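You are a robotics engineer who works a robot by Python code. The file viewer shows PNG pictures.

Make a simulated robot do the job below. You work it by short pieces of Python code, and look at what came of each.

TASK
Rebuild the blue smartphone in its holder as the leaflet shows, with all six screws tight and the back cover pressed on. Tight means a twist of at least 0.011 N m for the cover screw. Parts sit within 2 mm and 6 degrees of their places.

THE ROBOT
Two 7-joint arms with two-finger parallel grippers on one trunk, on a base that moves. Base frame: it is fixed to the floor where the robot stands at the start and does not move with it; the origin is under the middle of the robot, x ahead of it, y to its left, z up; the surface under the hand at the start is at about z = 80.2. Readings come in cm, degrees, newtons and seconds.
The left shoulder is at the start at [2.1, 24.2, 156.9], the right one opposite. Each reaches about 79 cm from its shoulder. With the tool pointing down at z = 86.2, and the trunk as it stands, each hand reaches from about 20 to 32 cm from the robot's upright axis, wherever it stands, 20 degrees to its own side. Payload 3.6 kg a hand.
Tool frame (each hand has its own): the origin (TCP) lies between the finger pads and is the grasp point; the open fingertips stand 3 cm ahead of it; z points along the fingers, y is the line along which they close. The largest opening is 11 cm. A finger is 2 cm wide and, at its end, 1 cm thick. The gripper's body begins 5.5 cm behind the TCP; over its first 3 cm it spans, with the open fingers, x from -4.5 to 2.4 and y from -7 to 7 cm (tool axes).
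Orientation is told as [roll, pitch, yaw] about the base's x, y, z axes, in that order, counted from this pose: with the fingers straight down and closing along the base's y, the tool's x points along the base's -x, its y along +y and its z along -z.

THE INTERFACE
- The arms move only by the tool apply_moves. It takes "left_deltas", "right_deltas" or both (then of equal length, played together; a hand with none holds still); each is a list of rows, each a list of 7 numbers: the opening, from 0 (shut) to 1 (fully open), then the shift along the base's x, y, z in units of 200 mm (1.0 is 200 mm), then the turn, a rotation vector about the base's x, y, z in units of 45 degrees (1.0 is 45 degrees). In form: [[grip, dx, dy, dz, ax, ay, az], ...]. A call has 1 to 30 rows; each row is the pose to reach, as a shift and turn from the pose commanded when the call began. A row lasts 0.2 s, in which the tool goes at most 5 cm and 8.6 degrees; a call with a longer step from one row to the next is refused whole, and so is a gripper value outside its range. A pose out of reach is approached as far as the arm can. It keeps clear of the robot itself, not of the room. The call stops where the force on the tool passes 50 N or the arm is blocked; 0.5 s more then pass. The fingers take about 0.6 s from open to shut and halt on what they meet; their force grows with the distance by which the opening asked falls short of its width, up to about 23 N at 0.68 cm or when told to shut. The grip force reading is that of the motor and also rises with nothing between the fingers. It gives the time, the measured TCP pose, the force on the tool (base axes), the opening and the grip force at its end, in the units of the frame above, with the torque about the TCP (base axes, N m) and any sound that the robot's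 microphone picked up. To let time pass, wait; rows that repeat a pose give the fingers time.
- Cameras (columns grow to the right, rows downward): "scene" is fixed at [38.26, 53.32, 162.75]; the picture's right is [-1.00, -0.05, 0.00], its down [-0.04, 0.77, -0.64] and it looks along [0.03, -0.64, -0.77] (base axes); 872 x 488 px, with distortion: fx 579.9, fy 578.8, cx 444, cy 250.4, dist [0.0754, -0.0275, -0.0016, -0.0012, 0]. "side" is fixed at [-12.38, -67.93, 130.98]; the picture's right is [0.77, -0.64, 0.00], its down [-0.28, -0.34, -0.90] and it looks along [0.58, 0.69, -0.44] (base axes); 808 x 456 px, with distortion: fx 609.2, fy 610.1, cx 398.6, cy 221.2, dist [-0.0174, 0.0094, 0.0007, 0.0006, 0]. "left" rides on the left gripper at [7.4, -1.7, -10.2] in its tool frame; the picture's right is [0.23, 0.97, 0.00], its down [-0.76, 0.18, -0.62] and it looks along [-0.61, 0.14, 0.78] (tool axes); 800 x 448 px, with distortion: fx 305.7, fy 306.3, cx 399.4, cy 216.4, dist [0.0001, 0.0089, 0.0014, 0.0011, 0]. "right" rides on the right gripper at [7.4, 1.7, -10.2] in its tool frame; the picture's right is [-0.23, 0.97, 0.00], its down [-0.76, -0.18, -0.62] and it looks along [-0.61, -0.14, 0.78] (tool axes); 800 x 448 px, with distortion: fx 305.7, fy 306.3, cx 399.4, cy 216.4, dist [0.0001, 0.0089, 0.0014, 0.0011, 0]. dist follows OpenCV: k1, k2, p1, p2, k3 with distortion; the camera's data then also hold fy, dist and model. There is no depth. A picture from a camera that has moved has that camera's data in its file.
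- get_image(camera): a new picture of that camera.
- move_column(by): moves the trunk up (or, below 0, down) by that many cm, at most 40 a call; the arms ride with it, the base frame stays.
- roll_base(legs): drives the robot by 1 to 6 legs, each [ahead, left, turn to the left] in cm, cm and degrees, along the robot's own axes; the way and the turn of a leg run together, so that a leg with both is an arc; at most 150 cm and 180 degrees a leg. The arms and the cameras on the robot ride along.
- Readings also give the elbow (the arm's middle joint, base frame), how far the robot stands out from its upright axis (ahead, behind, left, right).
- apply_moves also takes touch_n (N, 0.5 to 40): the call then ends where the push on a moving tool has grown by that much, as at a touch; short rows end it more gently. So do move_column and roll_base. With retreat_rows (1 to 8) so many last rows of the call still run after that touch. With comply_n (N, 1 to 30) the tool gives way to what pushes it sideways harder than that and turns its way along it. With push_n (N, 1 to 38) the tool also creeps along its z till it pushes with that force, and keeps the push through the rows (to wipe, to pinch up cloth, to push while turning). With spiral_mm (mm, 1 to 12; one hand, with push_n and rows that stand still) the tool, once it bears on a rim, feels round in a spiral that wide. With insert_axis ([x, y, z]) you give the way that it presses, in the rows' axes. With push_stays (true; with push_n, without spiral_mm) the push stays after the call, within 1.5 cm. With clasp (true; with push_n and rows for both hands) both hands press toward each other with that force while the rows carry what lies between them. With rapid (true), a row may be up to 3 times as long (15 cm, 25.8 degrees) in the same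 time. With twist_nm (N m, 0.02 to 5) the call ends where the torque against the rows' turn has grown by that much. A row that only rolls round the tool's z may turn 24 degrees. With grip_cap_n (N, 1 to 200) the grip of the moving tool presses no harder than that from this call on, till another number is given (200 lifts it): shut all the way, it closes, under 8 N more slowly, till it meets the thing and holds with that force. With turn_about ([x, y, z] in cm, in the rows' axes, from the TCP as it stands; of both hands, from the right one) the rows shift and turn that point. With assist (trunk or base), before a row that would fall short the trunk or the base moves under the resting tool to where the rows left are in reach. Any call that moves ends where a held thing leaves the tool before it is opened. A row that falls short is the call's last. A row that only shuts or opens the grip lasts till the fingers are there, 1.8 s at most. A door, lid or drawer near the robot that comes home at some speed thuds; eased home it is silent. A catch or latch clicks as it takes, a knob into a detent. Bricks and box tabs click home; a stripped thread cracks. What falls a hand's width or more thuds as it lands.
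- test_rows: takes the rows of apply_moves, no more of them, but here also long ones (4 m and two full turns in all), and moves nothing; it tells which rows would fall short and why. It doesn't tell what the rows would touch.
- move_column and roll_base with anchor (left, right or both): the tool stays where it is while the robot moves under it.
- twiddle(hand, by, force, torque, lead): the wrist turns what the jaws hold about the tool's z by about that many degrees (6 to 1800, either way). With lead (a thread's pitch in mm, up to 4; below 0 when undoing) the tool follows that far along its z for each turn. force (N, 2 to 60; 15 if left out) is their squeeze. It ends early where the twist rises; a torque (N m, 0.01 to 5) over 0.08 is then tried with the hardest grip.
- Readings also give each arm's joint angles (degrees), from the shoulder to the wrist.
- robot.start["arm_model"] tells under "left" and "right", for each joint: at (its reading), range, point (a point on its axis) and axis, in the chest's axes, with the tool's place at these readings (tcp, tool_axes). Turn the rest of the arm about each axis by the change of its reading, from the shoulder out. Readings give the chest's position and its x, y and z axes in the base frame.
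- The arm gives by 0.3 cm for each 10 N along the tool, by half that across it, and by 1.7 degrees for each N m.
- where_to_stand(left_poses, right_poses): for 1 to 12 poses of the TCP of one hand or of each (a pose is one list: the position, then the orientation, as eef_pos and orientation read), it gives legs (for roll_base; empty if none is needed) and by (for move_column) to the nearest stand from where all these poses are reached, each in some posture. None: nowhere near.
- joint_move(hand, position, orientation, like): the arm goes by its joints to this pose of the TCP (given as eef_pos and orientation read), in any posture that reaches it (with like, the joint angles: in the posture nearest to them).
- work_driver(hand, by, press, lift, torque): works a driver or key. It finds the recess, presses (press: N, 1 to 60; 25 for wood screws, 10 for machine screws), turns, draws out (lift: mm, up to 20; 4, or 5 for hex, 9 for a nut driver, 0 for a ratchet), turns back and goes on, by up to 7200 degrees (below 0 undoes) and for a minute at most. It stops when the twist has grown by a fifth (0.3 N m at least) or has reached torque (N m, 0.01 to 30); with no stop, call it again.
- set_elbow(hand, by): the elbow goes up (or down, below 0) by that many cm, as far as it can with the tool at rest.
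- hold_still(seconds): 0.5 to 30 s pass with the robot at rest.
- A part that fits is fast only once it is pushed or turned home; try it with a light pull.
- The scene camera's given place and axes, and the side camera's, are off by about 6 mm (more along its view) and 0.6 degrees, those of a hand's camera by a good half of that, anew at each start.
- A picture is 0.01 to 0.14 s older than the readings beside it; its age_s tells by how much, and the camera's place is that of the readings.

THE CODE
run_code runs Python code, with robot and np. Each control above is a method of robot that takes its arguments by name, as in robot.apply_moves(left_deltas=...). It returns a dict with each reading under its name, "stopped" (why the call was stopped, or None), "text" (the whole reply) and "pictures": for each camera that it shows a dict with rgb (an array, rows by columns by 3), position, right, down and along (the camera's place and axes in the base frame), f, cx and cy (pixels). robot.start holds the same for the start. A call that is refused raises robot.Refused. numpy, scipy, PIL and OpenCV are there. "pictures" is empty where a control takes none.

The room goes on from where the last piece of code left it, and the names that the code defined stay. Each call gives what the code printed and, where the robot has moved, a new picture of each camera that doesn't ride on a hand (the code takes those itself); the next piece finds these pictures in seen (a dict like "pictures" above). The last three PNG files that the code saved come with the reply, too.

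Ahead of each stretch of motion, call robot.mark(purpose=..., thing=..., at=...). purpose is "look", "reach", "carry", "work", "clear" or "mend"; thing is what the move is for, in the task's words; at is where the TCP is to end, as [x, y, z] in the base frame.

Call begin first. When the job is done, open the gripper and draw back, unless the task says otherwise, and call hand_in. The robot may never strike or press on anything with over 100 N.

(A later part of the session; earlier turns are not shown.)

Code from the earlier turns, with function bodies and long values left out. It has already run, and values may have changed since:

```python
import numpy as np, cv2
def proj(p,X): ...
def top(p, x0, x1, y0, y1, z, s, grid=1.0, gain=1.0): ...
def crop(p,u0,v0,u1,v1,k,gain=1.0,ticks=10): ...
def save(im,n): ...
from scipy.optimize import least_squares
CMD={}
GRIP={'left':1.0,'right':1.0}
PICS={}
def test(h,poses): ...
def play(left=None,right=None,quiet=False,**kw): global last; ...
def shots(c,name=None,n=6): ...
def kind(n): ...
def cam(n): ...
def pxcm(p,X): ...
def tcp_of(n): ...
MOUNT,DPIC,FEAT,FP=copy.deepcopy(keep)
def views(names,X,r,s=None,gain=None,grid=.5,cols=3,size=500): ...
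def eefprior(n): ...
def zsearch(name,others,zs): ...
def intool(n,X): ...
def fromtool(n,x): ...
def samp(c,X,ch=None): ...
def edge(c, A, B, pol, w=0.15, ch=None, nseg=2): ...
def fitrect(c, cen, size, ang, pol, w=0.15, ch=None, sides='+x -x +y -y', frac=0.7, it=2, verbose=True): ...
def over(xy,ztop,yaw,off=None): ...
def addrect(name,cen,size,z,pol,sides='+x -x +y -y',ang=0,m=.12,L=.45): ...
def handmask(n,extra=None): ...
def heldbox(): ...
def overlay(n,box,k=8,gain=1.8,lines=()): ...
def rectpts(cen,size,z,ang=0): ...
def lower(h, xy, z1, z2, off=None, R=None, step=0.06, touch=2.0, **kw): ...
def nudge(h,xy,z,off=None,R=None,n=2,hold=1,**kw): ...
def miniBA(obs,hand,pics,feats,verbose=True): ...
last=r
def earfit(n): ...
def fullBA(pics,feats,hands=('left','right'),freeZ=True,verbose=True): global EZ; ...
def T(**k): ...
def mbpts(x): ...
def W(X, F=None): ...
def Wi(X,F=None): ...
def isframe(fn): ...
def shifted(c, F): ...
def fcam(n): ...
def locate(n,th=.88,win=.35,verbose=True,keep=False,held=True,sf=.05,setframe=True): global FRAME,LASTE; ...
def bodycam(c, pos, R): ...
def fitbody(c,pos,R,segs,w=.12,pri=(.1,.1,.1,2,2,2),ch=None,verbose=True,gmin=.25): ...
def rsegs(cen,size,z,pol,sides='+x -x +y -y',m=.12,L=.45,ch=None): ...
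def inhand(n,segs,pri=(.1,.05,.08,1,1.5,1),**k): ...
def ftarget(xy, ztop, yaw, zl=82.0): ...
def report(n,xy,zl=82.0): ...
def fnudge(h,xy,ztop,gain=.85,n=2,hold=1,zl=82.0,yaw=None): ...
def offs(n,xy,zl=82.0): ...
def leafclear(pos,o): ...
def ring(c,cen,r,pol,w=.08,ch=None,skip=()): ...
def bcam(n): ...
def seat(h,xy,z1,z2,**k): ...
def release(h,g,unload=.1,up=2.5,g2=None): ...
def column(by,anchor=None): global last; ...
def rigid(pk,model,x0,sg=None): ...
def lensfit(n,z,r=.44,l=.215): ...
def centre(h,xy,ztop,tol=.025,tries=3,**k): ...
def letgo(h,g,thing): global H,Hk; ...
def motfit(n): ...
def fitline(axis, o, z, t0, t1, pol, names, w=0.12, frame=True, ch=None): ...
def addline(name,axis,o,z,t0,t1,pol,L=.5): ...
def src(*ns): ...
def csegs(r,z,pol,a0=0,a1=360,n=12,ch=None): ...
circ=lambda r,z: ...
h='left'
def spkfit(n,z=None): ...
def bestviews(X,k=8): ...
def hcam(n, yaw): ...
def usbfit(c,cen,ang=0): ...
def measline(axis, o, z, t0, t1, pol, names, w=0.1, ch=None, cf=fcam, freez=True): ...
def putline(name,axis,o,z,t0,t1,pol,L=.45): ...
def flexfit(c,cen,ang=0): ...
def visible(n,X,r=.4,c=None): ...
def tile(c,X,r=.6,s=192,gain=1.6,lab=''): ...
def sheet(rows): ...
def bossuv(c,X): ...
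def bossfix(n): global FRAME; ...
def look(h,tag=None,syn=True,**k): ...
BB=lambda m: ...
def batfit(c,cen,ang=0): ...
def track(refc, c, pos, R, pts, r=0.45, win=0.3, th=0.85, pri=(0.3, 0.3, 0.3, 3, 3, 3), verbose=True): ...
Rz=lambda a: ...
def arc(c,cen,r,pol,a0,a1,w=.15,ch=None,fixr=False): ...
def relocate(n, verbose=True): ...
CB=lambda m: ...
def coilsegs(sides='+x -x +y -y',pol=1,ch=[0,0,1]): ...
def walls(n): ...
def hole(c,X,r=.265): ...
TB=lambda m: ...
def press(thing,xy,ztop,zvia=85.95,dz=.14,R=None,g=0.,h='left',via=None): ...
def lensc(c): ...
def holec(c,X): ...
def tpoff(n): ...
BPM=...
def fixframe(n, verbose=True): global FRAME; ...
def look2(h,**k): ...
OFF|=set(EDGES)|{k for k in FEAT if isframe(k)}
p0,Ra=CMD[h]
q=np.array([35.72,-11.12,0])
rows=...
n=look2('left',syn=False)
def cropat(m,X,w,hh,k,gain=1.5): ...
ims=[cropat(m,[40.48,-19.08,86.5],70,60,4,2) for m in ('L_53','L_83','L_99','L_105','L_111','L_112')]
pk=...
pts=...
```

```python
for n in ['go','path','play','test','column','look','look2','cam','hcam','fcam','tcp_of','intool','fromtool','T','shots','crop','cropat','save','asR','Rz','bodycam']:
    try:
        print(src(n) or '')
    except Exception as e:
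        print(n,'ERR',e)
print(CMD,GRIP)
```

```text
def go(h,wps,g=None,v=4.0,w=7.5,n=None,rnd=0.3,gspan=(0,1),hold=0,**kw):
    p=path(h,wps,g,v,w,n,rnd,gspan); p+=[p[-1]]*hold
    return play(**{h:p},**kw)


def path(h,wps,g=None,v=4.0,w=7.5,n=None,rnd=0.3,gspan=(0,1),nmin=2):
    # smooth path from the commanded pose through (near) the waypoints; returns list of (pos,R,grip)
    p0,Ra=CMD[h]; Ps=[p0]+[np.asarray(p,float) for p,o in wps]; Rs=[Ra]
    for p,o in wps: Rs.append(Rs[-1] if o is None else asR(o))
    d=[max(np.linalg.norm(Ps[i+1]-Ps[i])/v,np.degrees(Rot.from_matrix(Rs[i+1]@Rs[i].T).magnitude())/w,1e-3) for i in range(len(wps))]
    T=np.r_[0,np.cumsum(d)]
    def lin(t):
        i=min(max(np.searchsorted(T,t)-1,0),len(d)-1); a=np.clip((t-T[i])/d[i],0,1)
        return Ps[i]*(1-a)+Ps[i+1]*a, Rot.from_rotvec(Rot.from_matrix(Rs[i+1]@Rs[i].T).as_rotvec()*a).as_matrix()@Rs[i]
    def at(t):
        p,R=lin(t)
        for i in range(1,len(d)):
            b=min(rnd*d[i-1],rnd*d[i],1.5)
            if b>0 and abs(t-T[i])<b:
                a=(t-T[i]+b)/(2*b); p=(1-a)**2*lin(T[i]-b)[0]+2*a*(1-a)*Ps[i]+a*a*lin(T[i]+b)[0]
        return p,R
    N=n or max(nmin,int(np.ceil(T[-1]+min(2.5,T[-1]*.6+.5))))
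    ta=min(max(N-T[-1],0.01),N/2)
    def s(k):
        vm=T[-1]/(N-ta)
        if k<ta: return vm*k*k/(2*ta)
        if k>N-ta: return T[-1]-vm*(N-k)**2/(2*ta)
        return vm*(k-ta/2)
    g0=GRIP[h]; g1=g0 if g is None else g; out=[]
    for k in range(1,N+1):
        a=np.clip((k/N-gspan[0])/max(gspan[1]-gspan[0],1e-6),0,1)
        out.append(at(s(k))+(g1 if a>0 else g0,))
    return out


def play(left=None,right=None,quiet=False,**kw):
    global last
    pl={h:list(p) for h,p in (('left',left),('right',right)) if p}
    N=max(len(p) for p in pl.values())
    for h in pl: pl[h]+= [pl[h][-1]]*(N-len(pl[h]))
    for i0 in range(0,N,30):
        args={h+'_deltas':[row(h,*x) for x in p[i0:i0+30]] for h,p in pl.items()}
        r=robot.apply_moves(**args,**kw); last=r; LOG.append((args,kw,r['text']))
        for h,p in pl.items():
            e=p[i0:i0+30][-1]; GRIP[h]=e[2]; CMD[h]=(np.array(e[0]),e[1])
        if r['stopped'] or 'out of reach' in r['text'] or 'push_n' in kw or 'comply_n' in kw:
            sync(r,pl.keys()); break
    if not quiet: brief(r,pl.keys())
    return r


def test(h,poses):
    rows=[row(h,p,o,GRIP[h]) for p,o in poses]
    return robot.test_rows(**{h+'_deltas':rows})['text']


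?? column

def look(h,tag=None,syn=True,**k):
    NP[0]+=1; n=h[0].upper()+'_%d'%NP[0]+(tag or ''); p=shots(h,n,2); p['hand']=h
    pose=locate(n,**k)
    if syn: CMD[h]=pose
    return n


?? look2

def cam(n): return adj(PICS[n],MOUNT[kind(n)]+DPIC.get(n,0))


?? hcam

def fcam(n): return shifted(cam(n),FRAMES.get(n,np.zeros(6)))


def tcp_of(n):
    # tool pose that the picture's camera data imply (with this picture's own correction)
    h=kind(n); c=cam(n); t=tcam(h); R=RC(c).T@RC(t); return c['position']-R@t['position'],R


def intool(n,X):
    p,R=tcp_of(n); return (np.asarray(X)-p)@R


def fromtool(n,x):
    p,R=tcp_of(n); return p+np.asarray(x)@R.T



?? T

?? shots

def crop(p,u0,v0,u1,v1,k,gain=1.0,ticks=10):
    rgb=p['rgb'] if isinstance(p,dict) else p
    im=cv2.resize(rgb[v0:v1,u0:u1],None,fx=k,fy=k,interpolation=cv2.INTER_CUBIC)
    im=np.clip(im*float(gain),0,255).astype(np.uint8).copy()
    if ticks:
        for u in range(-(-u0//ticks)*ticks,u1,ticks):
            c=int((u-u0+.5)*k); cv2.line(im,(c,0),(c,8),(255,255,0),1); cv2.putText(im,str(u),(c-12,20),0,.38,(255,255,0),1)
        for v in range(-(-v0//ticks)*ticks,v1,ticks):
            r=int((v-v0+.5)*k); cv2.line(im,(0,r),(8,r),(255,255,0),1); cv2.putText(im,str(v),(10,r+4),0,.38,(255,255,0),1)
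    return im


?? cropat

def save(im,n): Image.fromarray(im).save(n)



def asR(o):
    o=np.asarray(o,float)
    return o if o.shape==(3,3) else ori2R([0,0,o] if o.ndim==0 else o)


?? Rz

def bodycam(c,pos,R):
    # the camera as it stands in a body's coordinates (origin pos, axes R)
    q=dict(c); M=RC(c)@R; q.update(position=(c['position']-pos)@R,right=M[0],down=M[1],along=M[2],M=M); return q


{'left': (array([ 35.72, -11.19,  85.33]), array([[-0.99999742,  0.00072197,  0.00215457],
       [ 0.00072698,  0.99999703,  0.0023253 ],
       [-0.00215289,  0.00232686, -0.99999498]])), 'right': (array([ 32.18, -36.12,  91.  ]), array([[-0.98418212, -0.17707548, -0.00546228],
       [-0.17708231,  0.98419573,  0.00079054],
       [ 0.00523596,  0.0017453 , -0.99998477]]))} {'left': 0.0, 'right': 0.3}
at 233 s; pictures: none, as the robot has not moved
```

```python
import inspect
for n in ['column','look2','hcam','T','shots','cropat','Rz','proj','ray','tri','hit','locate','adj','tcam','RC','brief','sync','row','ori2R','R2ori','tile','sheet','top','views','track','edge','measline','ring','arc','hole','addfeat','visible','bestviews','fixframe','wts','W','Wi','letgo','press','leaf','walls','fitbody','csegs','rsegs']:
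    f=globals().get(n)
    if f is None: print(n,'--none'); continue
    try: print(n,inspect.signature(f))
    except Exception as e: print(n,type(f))
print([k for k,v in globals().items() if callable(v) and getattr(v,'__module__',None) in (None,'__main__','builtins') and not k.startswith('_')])
print(list(PICS.keys())[-30:])
print(src('locate'))
print(list(FEAT.keys()), OFF)
```

```text
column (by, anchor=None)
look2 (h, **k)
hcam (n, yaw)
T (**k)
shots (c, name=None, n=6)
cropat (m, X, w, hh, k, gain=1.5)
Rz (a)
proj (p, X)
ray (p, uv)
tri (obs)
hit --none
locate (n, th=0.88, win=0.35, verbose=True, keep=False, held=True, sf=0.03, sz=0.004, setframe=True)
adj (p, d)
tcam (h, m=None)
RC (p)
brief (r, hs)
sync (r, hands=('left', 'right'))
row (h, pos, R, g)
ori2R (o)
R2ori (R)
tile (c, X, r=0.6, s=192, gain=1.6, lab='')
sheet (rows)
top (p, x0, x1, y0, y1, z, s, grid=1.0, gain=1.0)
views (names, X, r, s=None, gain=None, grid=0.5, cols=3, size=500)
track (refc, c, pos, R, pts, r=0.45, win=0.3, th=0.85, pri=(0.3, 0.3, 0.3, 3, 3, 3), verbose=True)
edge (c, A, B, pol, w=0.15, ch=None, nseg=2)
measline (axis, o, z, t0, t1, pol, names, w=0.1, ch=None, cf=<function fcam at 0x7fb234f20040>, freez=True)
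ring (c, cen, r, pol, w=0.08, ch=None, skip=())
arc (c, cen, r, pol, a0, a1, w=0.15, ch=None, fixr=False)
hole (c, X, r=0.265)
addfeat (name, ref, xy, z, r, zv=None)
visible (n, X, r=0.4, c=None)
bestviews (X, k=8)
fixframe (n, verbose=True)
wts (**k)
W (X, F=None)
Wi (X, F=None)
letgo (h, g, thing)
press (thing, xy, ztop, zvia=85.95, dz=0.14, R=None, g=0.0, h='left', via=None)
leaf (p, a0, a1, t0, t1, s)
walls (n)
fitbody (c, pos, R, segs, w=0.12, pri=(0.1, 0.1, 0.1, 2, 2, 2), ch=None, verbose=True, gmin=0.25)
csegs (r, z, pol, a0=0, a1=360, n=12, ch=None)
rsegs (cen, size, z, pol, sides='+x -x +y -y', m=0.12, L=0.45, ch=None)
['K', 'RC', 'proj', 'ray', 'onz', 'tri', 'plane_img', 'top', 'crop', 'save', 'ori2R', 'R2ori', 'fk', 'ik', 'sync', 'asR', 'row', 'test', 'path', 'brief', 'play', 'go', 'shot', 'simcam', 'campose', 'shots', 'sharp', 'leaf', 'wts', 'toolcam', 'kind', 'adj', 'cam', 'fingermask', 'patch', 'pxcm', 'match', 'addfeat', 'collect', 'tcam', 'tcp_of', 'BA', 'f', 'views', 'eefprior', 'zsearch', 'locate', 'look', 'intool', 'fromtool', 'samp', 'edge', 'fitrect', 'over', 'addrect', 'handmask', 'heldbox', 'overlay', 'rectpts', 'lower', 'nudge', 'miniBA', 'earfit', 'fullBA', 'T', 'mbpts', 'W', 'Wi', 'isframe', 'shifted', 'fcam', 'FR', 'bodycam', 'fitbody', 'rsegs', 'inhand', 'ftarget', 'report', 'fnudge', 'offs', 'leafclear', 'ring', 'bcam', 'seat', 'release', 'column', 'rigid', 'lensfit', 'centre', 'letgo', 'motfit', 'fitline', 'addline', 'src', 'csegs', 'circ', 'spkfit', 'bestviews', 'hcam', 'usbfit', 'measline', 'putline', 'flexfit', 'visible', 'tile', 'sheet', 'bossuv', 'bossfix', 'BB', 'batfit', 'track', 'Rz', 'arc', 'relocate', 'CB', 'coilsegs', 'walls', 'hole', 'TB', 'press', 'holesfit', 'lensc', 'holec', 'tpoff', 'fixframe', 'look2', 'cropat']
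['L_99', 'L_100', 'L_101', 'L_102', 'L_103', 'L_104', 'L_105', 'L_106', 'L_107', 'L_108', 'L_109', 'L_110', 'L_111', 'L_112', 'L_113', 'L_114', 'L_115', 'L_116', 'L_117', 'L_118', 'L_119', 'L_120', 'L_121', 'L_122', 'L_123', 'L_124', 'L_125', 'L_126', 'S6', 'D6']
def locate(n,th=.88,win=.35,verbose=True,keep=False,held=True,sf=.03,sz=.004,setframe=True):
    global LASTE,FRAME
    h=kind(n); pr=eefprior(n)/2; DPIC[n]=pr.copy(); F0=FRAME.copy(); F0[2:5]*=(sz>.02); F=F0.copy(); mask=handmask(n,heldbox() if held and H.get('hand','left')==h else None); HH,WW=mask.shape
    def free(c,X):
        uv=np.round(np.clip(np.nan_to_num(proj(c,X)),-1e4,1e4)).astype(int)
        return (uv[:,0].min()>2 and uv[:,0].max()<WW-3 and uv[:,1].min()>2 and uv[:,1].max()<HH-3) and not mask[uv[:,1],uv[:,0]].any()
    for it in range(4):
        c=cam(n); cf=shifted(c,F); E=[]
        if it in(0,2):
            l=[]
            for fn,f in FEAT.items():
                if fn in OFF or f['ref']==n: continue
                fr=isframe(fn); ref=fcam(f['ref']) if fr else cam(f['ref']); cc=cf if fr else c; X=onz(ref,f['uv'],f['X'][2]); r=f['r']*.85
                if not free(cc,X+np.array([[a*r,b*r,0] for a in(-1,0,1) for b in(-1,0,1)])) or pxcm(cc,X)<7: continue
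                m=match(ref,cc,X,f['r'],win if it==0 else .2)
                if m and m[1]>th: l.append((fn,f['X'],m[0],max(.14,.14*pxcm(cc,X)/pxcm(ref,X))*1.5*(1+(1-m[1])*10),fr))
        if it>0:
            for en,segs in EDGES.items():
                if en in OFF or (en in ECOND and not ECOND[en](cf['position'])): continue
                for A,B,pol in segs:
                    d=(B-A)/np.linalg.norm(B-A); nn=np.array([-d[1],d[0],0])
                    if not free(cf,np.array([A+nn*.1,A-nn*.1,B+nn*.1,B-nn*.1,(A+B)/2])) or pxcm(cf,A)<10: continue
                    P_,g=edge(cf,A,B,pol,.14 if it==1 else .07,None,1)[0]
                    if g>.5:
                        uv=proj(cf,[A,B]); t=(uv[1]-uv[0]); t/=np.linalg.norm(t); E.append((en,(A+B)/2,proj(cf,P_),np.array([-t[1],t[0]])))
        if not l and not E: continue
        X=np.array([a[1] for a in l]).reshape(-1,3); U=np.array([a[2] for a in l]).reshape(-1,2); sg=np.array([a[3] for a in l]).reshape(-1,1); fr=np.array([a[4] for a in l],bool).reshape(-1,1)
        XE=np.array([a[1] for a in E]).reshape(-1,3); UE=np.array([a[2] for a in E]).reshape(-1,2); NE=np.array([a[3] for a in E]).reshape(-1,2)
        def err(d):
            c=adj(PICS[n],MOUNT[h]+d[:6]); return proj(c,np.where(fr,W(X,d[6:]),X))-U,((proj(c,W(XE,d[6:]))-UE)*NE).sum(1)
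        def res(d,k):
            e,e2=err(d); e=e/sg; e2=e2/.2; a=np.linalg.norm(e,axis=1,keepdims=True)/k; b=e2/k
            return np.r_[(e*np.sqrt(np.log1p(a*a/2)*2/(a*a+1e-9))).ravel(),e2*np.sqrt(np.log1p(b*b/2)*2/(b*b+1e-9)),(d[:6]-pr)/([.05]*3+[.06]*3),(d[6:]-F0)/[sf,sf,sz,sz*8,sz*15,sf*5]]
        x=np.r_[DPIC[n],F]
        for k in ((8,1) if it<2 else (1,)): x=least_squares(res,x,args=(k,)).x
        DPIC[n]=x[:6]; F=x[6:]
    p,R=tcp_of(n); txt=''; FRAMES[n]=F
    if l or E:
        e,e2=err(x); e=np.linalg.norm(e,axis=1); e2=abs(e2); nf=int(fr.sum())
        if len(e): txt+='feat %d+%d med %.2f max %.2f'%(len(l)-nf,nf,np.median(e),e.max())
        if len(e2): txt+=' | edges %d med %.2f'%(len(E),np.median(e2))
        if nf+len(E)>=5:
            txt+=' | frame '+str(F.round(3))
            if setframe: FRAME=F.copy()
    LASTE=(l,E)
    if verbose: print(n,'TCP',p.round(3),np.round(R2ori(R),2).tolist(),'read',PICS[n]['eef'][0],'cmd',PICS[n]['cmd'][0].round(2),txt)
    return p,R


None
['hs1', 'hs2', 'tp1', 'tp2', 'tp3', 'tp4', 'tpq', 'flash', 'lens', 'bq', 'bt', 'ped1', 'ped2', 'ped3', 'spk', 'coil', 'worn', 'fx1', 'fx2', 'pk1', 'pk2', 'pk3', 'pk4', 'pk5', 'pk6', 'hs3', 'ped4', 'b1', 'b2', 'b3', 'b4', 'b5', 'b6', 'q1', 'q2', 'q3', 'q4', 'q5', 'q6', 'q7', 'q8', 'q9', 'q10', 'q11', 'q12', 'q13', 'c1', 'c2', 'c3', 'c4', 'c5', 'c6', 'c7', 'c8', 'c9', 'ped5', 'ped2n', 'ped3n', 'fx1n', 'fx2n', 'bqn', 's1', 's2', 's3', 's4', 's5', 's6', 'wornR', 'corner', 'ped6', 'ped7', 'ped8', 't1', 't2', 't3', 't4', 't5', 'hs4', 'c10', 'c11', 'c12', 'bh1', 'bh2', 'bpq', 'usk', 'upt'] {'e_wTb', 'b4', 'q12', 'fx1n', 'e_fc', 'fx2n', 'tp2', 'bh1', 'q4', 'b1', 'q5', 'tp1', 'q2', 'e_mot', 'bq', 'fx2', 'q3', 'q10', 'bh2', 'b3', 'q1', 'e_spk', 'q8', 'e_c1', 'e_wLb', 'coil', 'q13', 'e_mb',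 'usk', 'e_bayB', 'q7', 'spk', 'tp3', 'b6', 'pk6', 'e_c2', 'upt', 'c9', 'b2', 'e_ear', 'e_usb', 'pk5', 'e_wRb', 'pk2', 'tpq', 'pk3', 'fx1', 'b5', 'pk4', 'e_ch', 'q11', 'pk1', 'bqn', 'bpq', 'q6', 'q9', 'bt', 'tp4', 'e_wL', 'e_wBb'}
at 233 s; pictures: none, as the robot has not moved
```

```python
shots('scene','S7',6); shots('side','D7',6)
X=np.array([40.3,-19.2,87.])
a=cropat('S7',X,50,60,7,1.2); b=cropat('D7',X,50,60,7,1.2)
print(a.shape,b.shape)
save(np.hstack([a,b]),'a.png')
save(PICS['S7']['rgb'],'b.png'); save(PICS['D7']['rgb'],'c.png')
print(bestviews(np.array([40.2,-19.3,84.8]),20))
print(bestviews(np.array([40.4,-19.1,90]),20))
```

```text
(840, 700, 3) (840, 700, 3)
[(29.6, 'L_105'), (24.7, 'L_110'), (23.7, 'L_102'), (23.6, 'L_103'), (23.5, 'L_99'), (23.5, 'L_104'), (23.5, 'L_101'), (23.2, 'L_100'), (22.4, 'L_111'), (19.9, 'L_56'), (19.9, 'L_55'), (19.9, 'L_54'), (19.8, 'L_94'), (19.7, 'L_53'), (19.5, 'L_93'), (19.0, 'L_92'), (18.0, 'L_124'), (17.7, 'L_125'), (17.7, 'L_123'), (15.6, 'L3')]
[(13.0, 'L2'), (10.9, '0right'), (5.2, 'D7'), (5.2, 'D6'), (5.2, 'D5'), (5.2, 'D4'), (5.2, 'D3'), (5.2, 'D2'), (5.2, 'D1'), (5.2, '0side'), (4.7, 'S7'), (4.7, 'S6'), (4.7, 'S5'), (4.7, 'S4'), (4.7, 'S3'), (4.7, 'S2'), (4.7, 'S1'), (4.7, '0scene')]
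at 233 s; pictures: a.png, b.png, c.png
```

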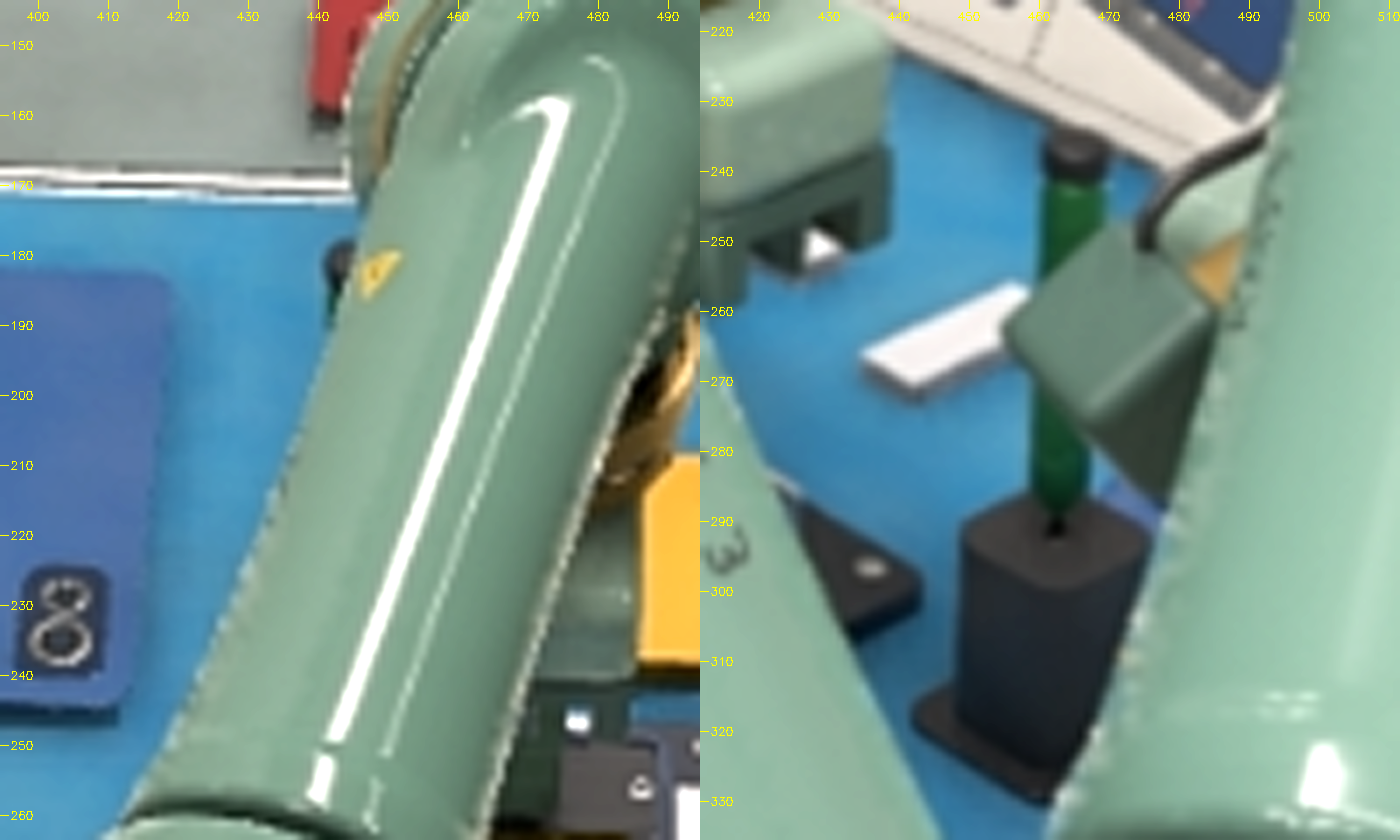

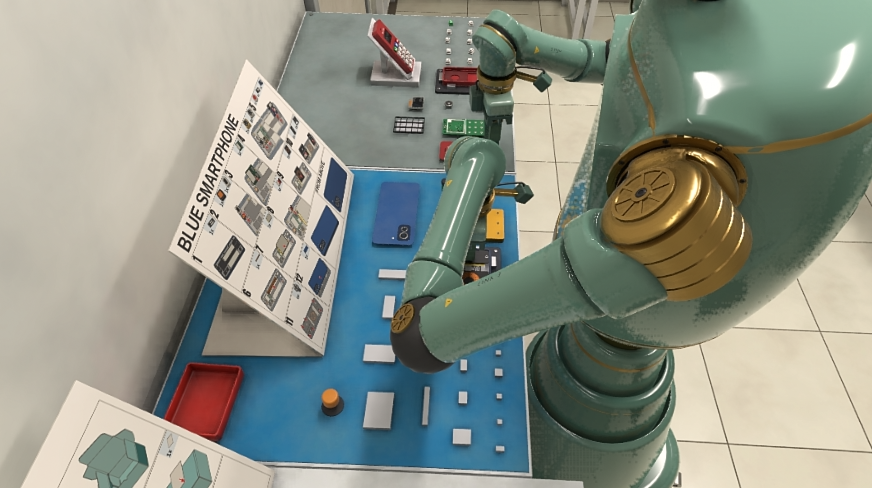

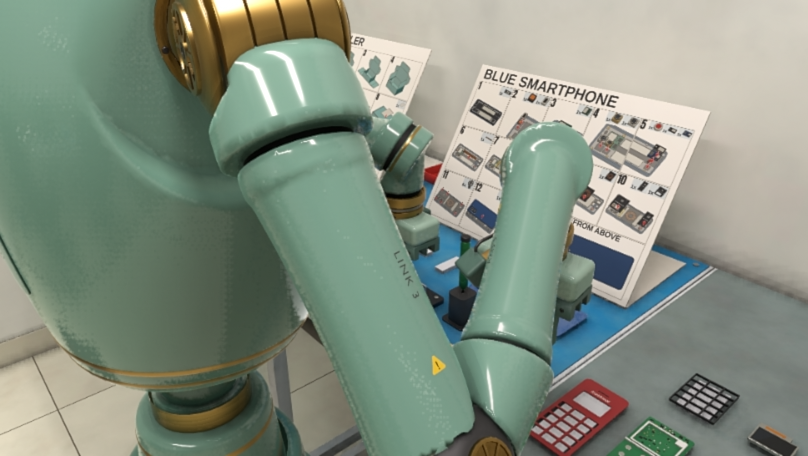

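```python
n=look2('left',syn=False)
shots('right','R7',3)
g=lambda im,k: np.clip(im*float(k),0,255).astype(np.uint8)
save(np.vstack([g(PICS[n]['rgb'],1.8),g(PICS['R7']['rgb'],1.2)]),'a.png')
save(np.vstack([g(PICS['L_105']['rgb'],1.8),g(PICS['L2']['rgb'],1.8)]),'b.png')
print(last['text'])
print(robot.start['arm_model']['left'])
```

```text
L_127 TCP [ 35.736 -11.116  85.492] [0.2, -0.04, -0.06] read [ 35.68 -11.28  85.46] cmd [ 35.72 -11.19  85.33] feat 13+0 med 0.37 max 1.01
   frame [ 0.034 -0.024] 2
time_s: 233.2
left_eef_pos: [35.68, -11.28, 85.46]
left_orientation: [0.1, 0.0, 0.0]
left_force: [0.1, 0.4, 1.7]
left_mean force: [-1.04, 0.2, 1.07]
left_ft_torque: [-0.02, -0.02, -0.05]
left_finger_gap: 0.02
left_grip_force: 0.0
left_joint angles: [51.5, 12.3, -85.0, 110.5, 90.0, -123.3, 147.6]
left_elbow: [41.07, 17.23, 101.67]
right_eef_pos: [32.1, -36.09, 90.97]
right_orientation: [0.2, 0.3, 10.2]
right_force: [-1.1, 0.7, 0.2]
right_mean force: [-0.34, -0.22, 0.51]
right_ft_torque: [-0.03, 0.0, 0.01]
right_finger_gap: 3.32
right_grip_force: 0.1
right_joint angles: [9.1, 37.5, -17.5, 135.1, 148.8, 163.5, 126.8]
right_elbow: [8.34, -47.98, 98.74]
left joints allow a turn about the tool's z of: [320.0, -20.0]
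trunk travel left (down, up): [-35.2, 41.2]
robot x, y, heading: [7.84, -4.17, -12.1]
stands out: [36.3, 31.4, 33.6, 49.8]
chest position: [11.34, -5.14, 123.74]
chest axes: [[0.9721, -0.2091, -0.106], [0.2103, 0.9776, 0.0001], [0.1036, -0.0224, 0.9944]]
heard: snap
{'at': [20.07, -5.44, -27.1, 80.41, 48.53, -125.38, 72.19], 'range': [[-66.0, 170.0], [-23.0, 147.0], [-147.0, 147.0], [2.0, 144.0], [-164.0, 164.0], [-164.0, 164.0], [-172.0, 172.0]], 'point': [[1.95, 17.38, 0.02], [1.95, 24.18, 0.02], [5.15, 23.29, -8.73], [15.02, 19.9, -28.14], [23.59, 15.58, -29.28], [40.56, 6.51, -25.64], [40.57, 6.51, -31.14]], 'axis': [[0.0, -1.0, 0.0001], [0.9392, 0.0, 0.3435], [-0.3419, 0.0949, 0.9349], [-0.4569, -0.8862, -0.0772], [-0.8667, 0.463, -0.1857], [-0.8254, -0.2649, 0.4985], [-0.0021, 0.0, 1.0]], 'slides': [False, False, False, False, False, False, False], 'tcp': [40.6, 6.51, -44.64], 'tool_axes': [[-1.0, -0.0001, -0.002], [-0.0001, 1.0, 0.0], [0.0021, 0.0, -1.0]]}
at 233 s; pictures: a.png, b.png
```

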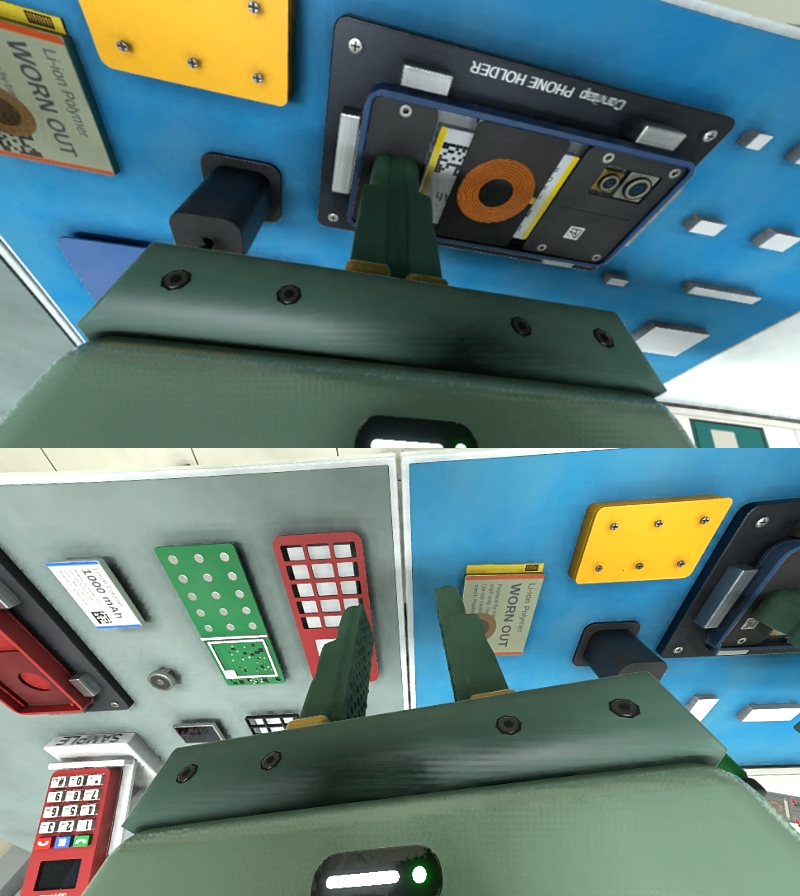

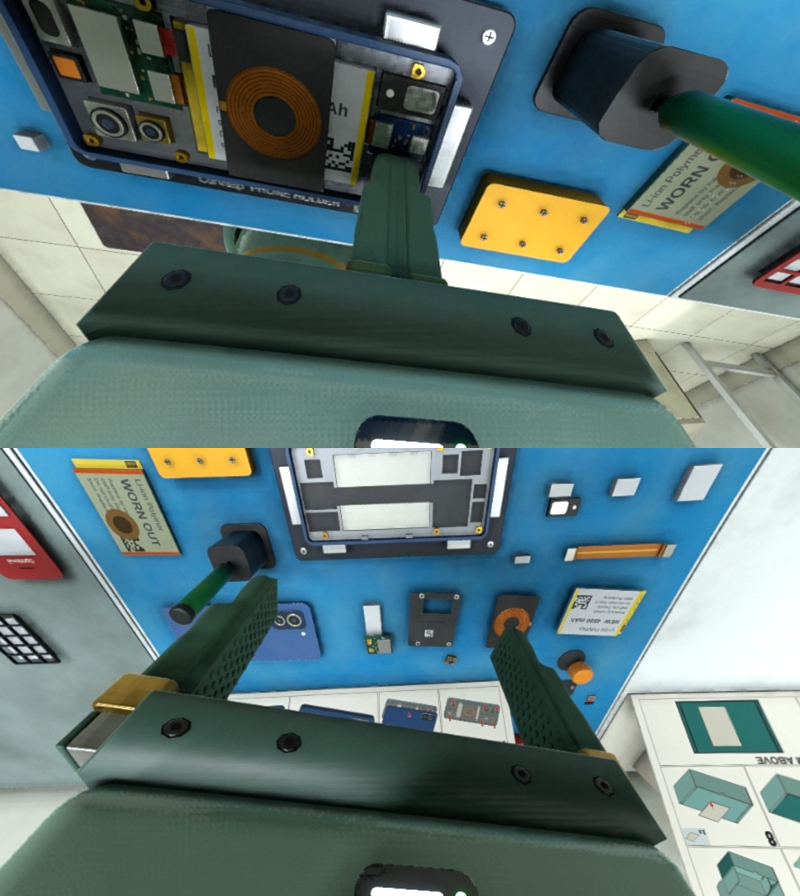

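```python
print(src('leaf'))
print([ (k) for k in PICS.keys()][:40])
save(crop(PICS['L2'],260,230,520,300,5,1.5,0),'a.png')
save(crop(PICS['0side'],400,50,720,310,4,1.0,0),'b.png')
save(crop(PICS['L_105'],520,0,800,220,4,2.5,20),'c.png')
```

```text
?? leaf
None
['0scene', '0side', '0left', '0right', 'L1', 'R1', 'Leaf1', 'L2', 'L3', 'L4', 'L5', 'R2', 'S1', 'D1', 'L_1', 'L_2', 'L_3', 'L_4', 'L_5', 'L_6', 'L_7', 'L_8', 'L_9', 'L_10', 'R_11', 'S2', 'D2', 'R_12', 'R_13', 'R_14', 'R_15', 'R_16', 'R_17', 'R_18', 'L_19', 'S3', 'D3', 'L_20', 'L_21', 'L_22']
at 233 s; pictures: a.png, b.png, c.png
```

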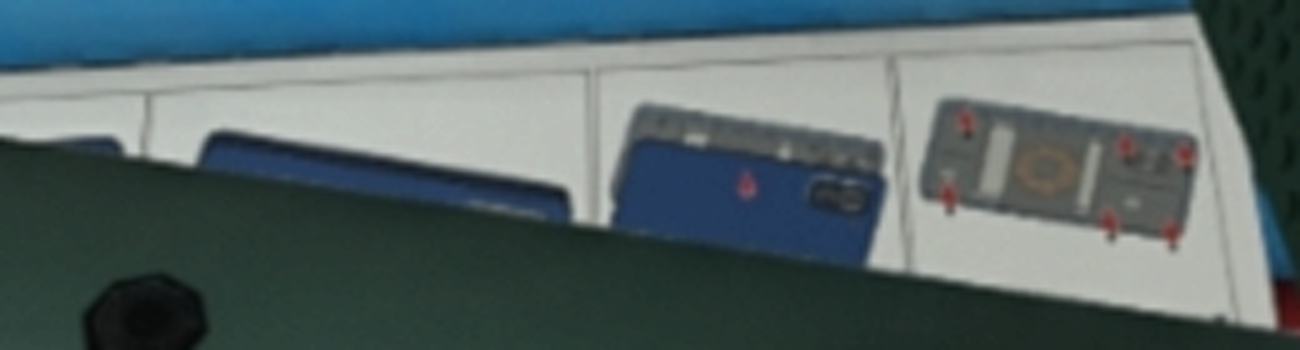

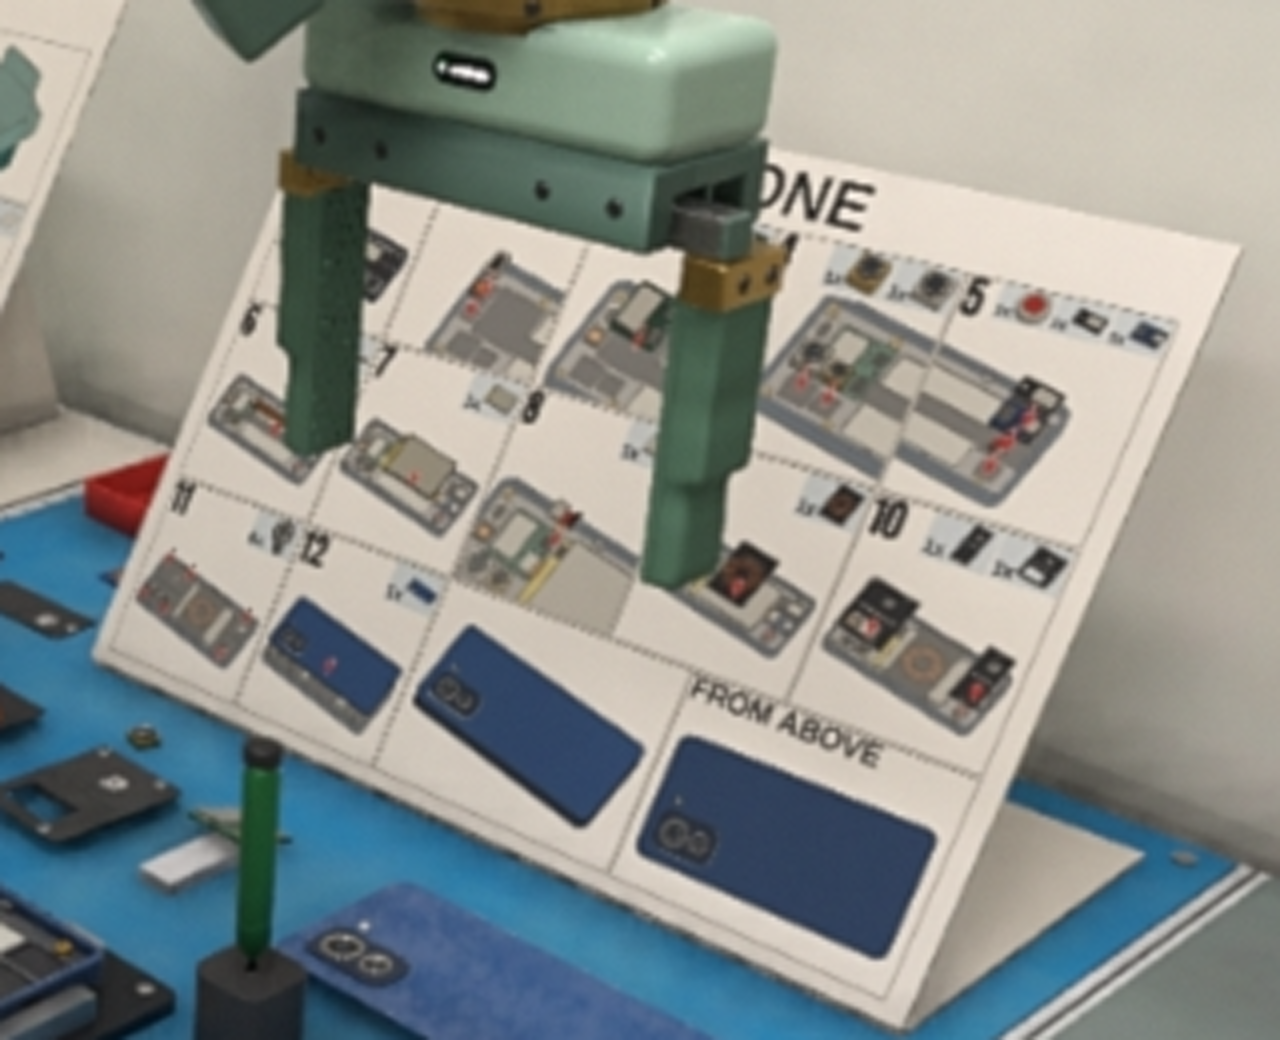

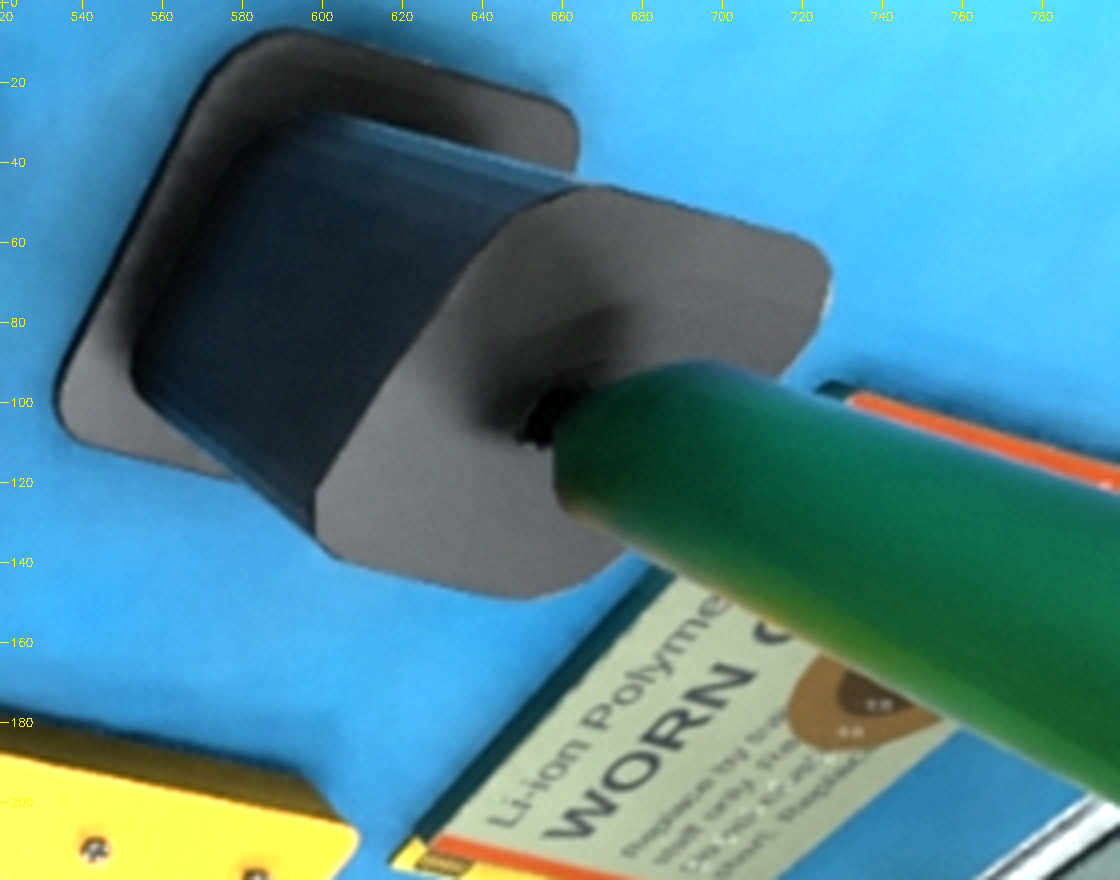

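```python
A0=np.array([40.17,-19.32,84.78]); A1=np.array([40.48,-19.08,92.96])
def ax(z): return A0+(A1-A0)*(z-A0[2])/(A1[2]-A0[2])
L=[]
for n in PICS:
    try:
        k=kind(n)
        if k not in('left','right'): continue
        c=cam(n); zs=[z for z in np.arange(86.5,93,0.5) if visible(n,ax(z),0.5)]
        if len(zs)>=2: L.append((n,min(zs),max(zs),round(pxcm(c,ax(np.mean(zs))),1),c['position'].round(1)))
    except Exception as e: pass
for l in L: print(l)
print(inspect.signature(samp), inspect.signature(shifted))
```

```text
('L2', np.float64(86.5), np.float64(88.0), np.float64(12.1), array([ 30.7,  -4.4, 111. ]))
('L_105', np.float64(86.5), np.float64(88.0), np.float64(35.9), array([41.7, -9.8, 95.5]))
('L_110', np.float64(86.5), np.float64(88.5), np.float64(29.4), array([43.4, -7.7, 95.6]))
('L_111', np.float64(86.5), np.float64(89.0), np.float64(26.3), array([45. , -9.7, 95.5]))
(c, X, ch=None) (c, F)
at 233 s; pictures: none, as the robot has not moved
```

```python
from scipy.ndimage import map_coordinates
def inimg(c,X,m=3):
    uv=proj(c,X); hh,ww=c['rgb'].shape[:2]
    return (np.atleast_2d(uv)[:,0].min()>m and np.atleast_2d(uv)[:,0].max()<ww-m and np.atleast_2d(uv)[:,1].min()>m and np.atleast_2d(uv)[:,1].max()<hh-m and (np.atleast_2d(X)-c['position']).dot(c['along']).min()>1)
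def rgbat(c,X):
    uv=np.atleast_2d(proj(c,X)); im=c['rgb'].astype(float)
    return np.stack([map_coordinates(im[...,i],[uv[:,1],uv[:,0]],order=1,mode='nearest') for i in range(3)],-1)
def strip(c,P,Q,w=1.2,s=40,gain=1.8):
    # picture of the plane through the axis P->Q that faces the camera
    d=(Q-P); Ln=np.linalg.norm(d); d=d/Ln; nn=np.cross(d,(P+Q)/2-c['position']); nn/=np.linalg.norm(nn)
    t=np.arange(0,Ln,1/s)[::-1]; u=np.arange(-w,w,1/s)
    X=P+t[:,None,None]*d+u[None,:,None]*nn
    im=rgbat(c,X.reshape(-1,3)).reshape(len(t),len(u),3)
    im=np.clip(im*gain,0,255).astype(np.uint8).copy()
    im[::4,int(w*s)]=(255,0,0)
    return im
names=['L2','L_105','L_110','L_111','L_102','L_56','L_94','L_124','L3','0right','0side','0scene','D7','D1']
ims=[]
for n in names:
    im=strip(cam(n),ax(84),ax(94),1.0,50,1.8 if n[0]=='L' else 1.2); cv2.putText(im,n,(2,12),0,.45,(255,255,0),1); ims.append(im)
save(np.hstack(ims),'a.png')
```

```text
at 233 s; pictures: a.png
```

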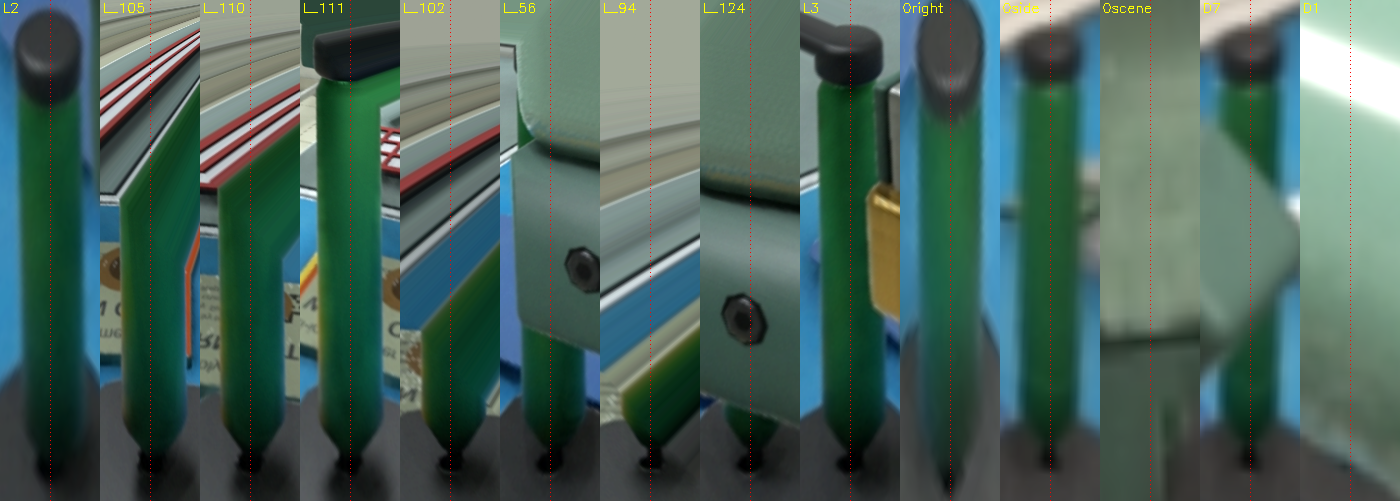

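```python
def outline(c,P,d,r,w=0.2,h=0.2,sides=(-1,1)):
    # outline points of a cylinder (axis through P along d) from the strongest colour edge
    nn=np.cross(d,P-c['position']); nn/=np.linalg.norm(nn); out=[]
    for sgn in sides:
        u=np.arange(r-w,r+w,0.005); t=np.linspace(-h,h,9)
        X=P+t[:,None,None]*d+sgn*u[None,:,None]*nn
        if not inimg(c,X.reshape(-1,3)): continue
        im=rgbat(c,X.reshape(-1,3)).reshape(len(t),len(u),3).mean(0)
        from scipy.ndimage import gaussian_filter1d as gf
        gr=np.linalg.norm(gf(im,0.6/pxcm(c,P)/0.005,axis=0,order=1,mode='nearest'),axis=1)
        i=gr.argmax()
        if 3<i<len(u)-4: out.append((P+sgn*u[i]*nn,sgn,gr[i]/0.005/pxcm(c,P)))
    return out
d0=(A1-A0)/np.linalg.norm(A1-A0); obs=[]
for n,z0,z1 in [('L2',87.3,91.3),('L_105',86.2,88.3),('L_110',86.2,88.6),('L_111',86.2,90),('L3',86.5,91.7),('L_56',86.3,86.9),('0right',87.8,91),('0side',86.5,91.8)]:
    c=cam(n)
    for z in np.arange(z0,z1,.4):
        for X,sg,g_ in outline(c,ax(z),d0,0.62):
            v=X-c['position']; obs.append((n,c['position'],v/np.linalg.norm(v),sg,g_,pxcm(c,X),z))
def resf(x,obs):
    P=np.array([x[0],x[1],88.]); d=np.array([x[2],x[3],1]); out=[]
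    for n,o,v,sg,g_,px,z in obs:
        nn=np.cross(d,v); nn/=np.linalg.norm(nn); out.append(((o-P)@nn-sg*x[4]))
    return np.array(out)
wt=np.array([1/np.hypot(.02,.4/o[5]) for o in obs])
s=least_squares(lambda x:resf(x,obs)*wt,[40.3,-19.2,.03,.03,.62],loss='soft_l1'); print(s.x)
r=resf(s.x,obs)
for n in dict.fromkeys(o[0] for o in obs):
    print(n,[ (sg,np.round([r[i] for i,o in enumerate(obs) if o[0]==n and o[3]==sg],2).tolist()) for sg in(-1,1)])
DRV=s.x
```

```text
[ 40.32642429 -19.19531975   0.01923377   0.01880258   0.61624878]
L2 [(-1, [-0.01, -0.0, -0.0, -0.0, 0.0, 0.0, -0.0, -0.0, -0.0, -0.0]), (1, [-0.01, -0.01, -0.01, -0.0, 0.0, 0.01, 0.0, -0.0, 0.17, 0.01])]
L_105 [(-1, [0.05, 0.04, 0.02, 0.02, 0.02, 0.02]), (1, [0.01, -0.0, 0.05, 0.05, 0.05, 0.05])]
L_110 [(-1, [0.0, -0.01, -0.0, -0.01, -0.0, -0.0]), (1, [0.01, 0.01, 0.01, 0.01, 0.04, 0.01])]
L_111 [(-1, [0.0, -0.02, 0.0, -0.03, -0.02, -0.03, -0.02, -0.03, -0.03, -0.04]), (1, [-0.06, -0.03, -0.02, -0.02, -0.01, -0.02, -0.01, -0.02, -0.03, -0.02])]
L3 [(-1, [-0.02, -0.01, -0.01, 0.0, 0.01, 0.03, 0.01, 0.01, -0.0, -0.01, 0.0, -0.01, -0.0, -0.0]), (1, [-0.01, -0.04, -0.05, -0.01, -0.21, -0.18, -0.19, -0.18, 0.03, -0.16, 0.2, 0.19])]
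L_56 [(-1, [0.02, 0.01]), (1, [0.0, 0.0])]
0right [(-1, [0.01, 0.01, -0.01, -0.01, -0.02, -0.02, -0.02, -0.03, -0.03]), (1, [0.04, -0.01, -0.01, -0.0, 0.0, -0.0, -0.0, 0.0, -0.0])]
0side [(-1, [0.0, 0.0, -0.02, -0.02, -0.02, -0.02, -0.01, -0.0, 0.02, -0.02, -0.03, -0.03, -0.02, -0.02]), (1, [-0.03, -0.02, -0.03, -0.03, -0.05, -0.03, -0.02, -0.01, -0.05, -0.04, -0.03, -0.03, -0.03, -0.02])]
at 233 s; pictures: none, as the robot has not moved
```

```python
HOLES={'h1':(38.76,2.586),'h2':(32.56,2.586),'h3':(38.76,-1.175),'h4':(32.56,-1.175),'h5':(38.76,-11.24),'h6':(32.56,-11.24)}
hd=np.radians(-12.1); fw=np.array([np.cos(hd),np.sin(hd),0])
def sweep(xy,back=0,up=0,z=90.3,lat=0):
    p=np.array([xy[0],xy[1],z])+fw*back-np.array([0,0,up])+np.array([0,-lat,0])
    return test('left',[(p,y) for y in (15,-15,-45,-75,-105,-135,-165,-179)])
for back,up in[(0,0),(0,5),(0,10),(5,0),(5,5)]:
    print('== back',back,'up',up)
    for k in('h1','h2','h6'):
        print(k,sweep(HOLES[k],back,up)[:420].replace('\n',' | '))
```

```text
== back 0 up 0
h1 every row is in reach
h2 left hand would fall short: row 1, 2, 3, 4, 5, 6, 7, 8 (row 1: the arm would meet the robot's body; short by 4.8 cm and 5.0 degrees; another posture of the arm reaches the last pose; with assist the robot looks for a place from which the rows are in reach)
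h6 left hand would fall short: row 2, 3, 4, 5, 6, 7, 8 (row 2: the arm would meet the robot's body; short by 0.1 cm and 16.0 degrees; another posture of the arm reaches the last pose; with assist the robot looks for a place from which the rows are in reach)
== back 0 up 5
h1 every row is in reach
h2 every row is in reach
h6 every row is in reach
== back 0 up 10
h1 every row is in reach
h2 every row is in reach
h6 every row is in reach
== back 5 up 0
h1 every row is in reach
h2 every row is in reach
h6 every row is in reach
== back 5 up 5
h1 every row is in reach
h2 every row is in reach
h6 every row is in reach
at 233 s; pictures: scene, side
```

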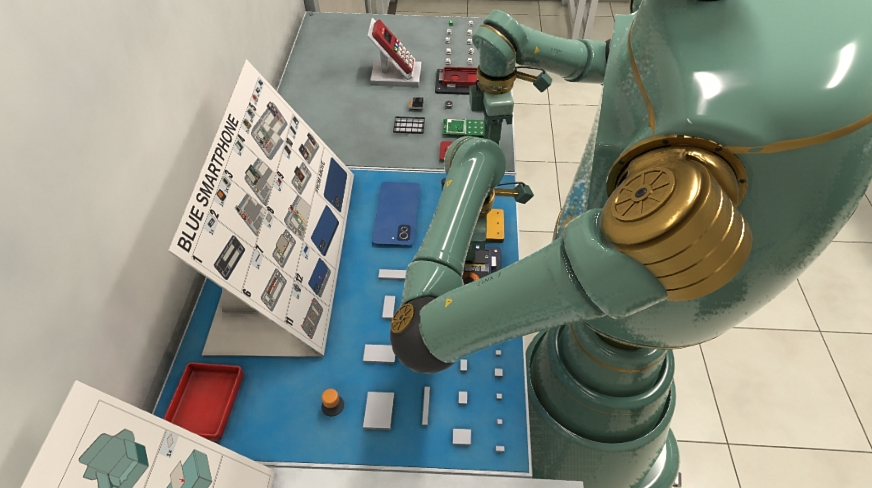

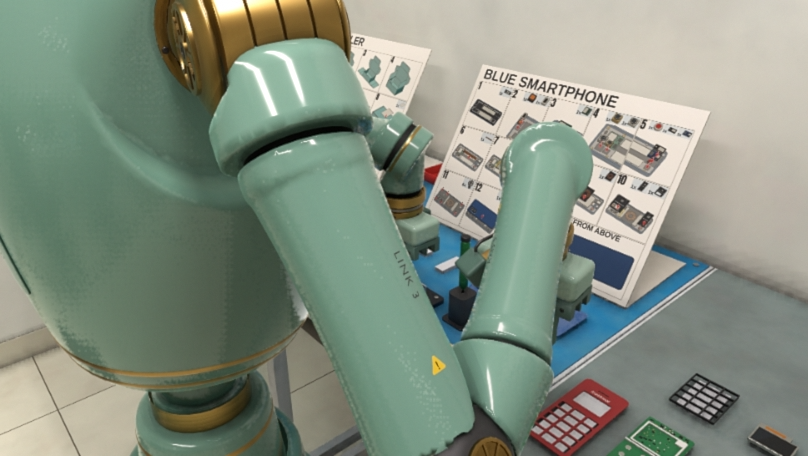

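```python
SCR={'s1':(30.418,-22.935),'s2':(30.418,-20.319),'s3':(30.402,-17.728),'s4':(33.027,-22.942),'s5':(33.029,-20.346),'s6':(33.031,-17.74)}
for up in(8,12,16):
    print('== up',up)
    b=up*0.12
    for k,xy,z in[('stand',(40.3,-19.2),88.5),('stand',(40.3,-19.2),96),('s1',SCR['s1'],89),('s1',SCR['s1'],93),('s3',SCR['s3'],89),('s3',SCR['s3'],93),('h2',HOLES['h2'],92.5),('h6',HOLES['h6'],92.5),('cover',(49.8,-23),83.5)]:
        print(k,z,sweep(xy,b,up,z)[:220].replace('\n',' | '))
```

```text
== up 8
stand 88.5 every row is in reach
stand 96 every row is in reach
s1 89 every row is in reach
s1 93 every row is in reach
s3 89 every row is in reach
s3 93 every row is in reach
h2 92.5 every row is in reach
h6 92.5 every row is in reach
cover 83.5 every row is in reach
== up 12
stand 88.5 every row is in reach
stand 96 every row is in reach
s1 89 every row is in reach
s1 93 every row is in reach
s3 89 every row is in reach
s3 93 every row is in reach
h2 92.5 every row is in reach
h6 92.5 every row is in reach
cover 83.5 left hand would fall short: row 1, 2, 3, 4, 5, 6, 7, 8 (row 1: the arm would meet the robot's body; short by 2.8 cm and 2.0 degrees; the last pose is in reach with the trunk moved by -10.0 cm; with assist the robot looks
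== up 16
stand 88.5 every row is in reach
stand 96 every row is in reach
s1 89 every row is in reach
s1 93 every row is in reach
s3 89 every row is in reach
s3 93 every row is in reach
h2 92.5 every row is in reach
h6 92.5 every row is in reach
cover 83.5 left hand would fall short: row 1, 2, 3, 4, 5, 6, 7, 8 (row 1: the arm is stretched; short by 5.5 cm and 4.0 degrees; the last pose is in reach with the trunk moved by -15.0 cm; with assist the robot looks for a place fr
at 233 s; pictures: scene, side
```

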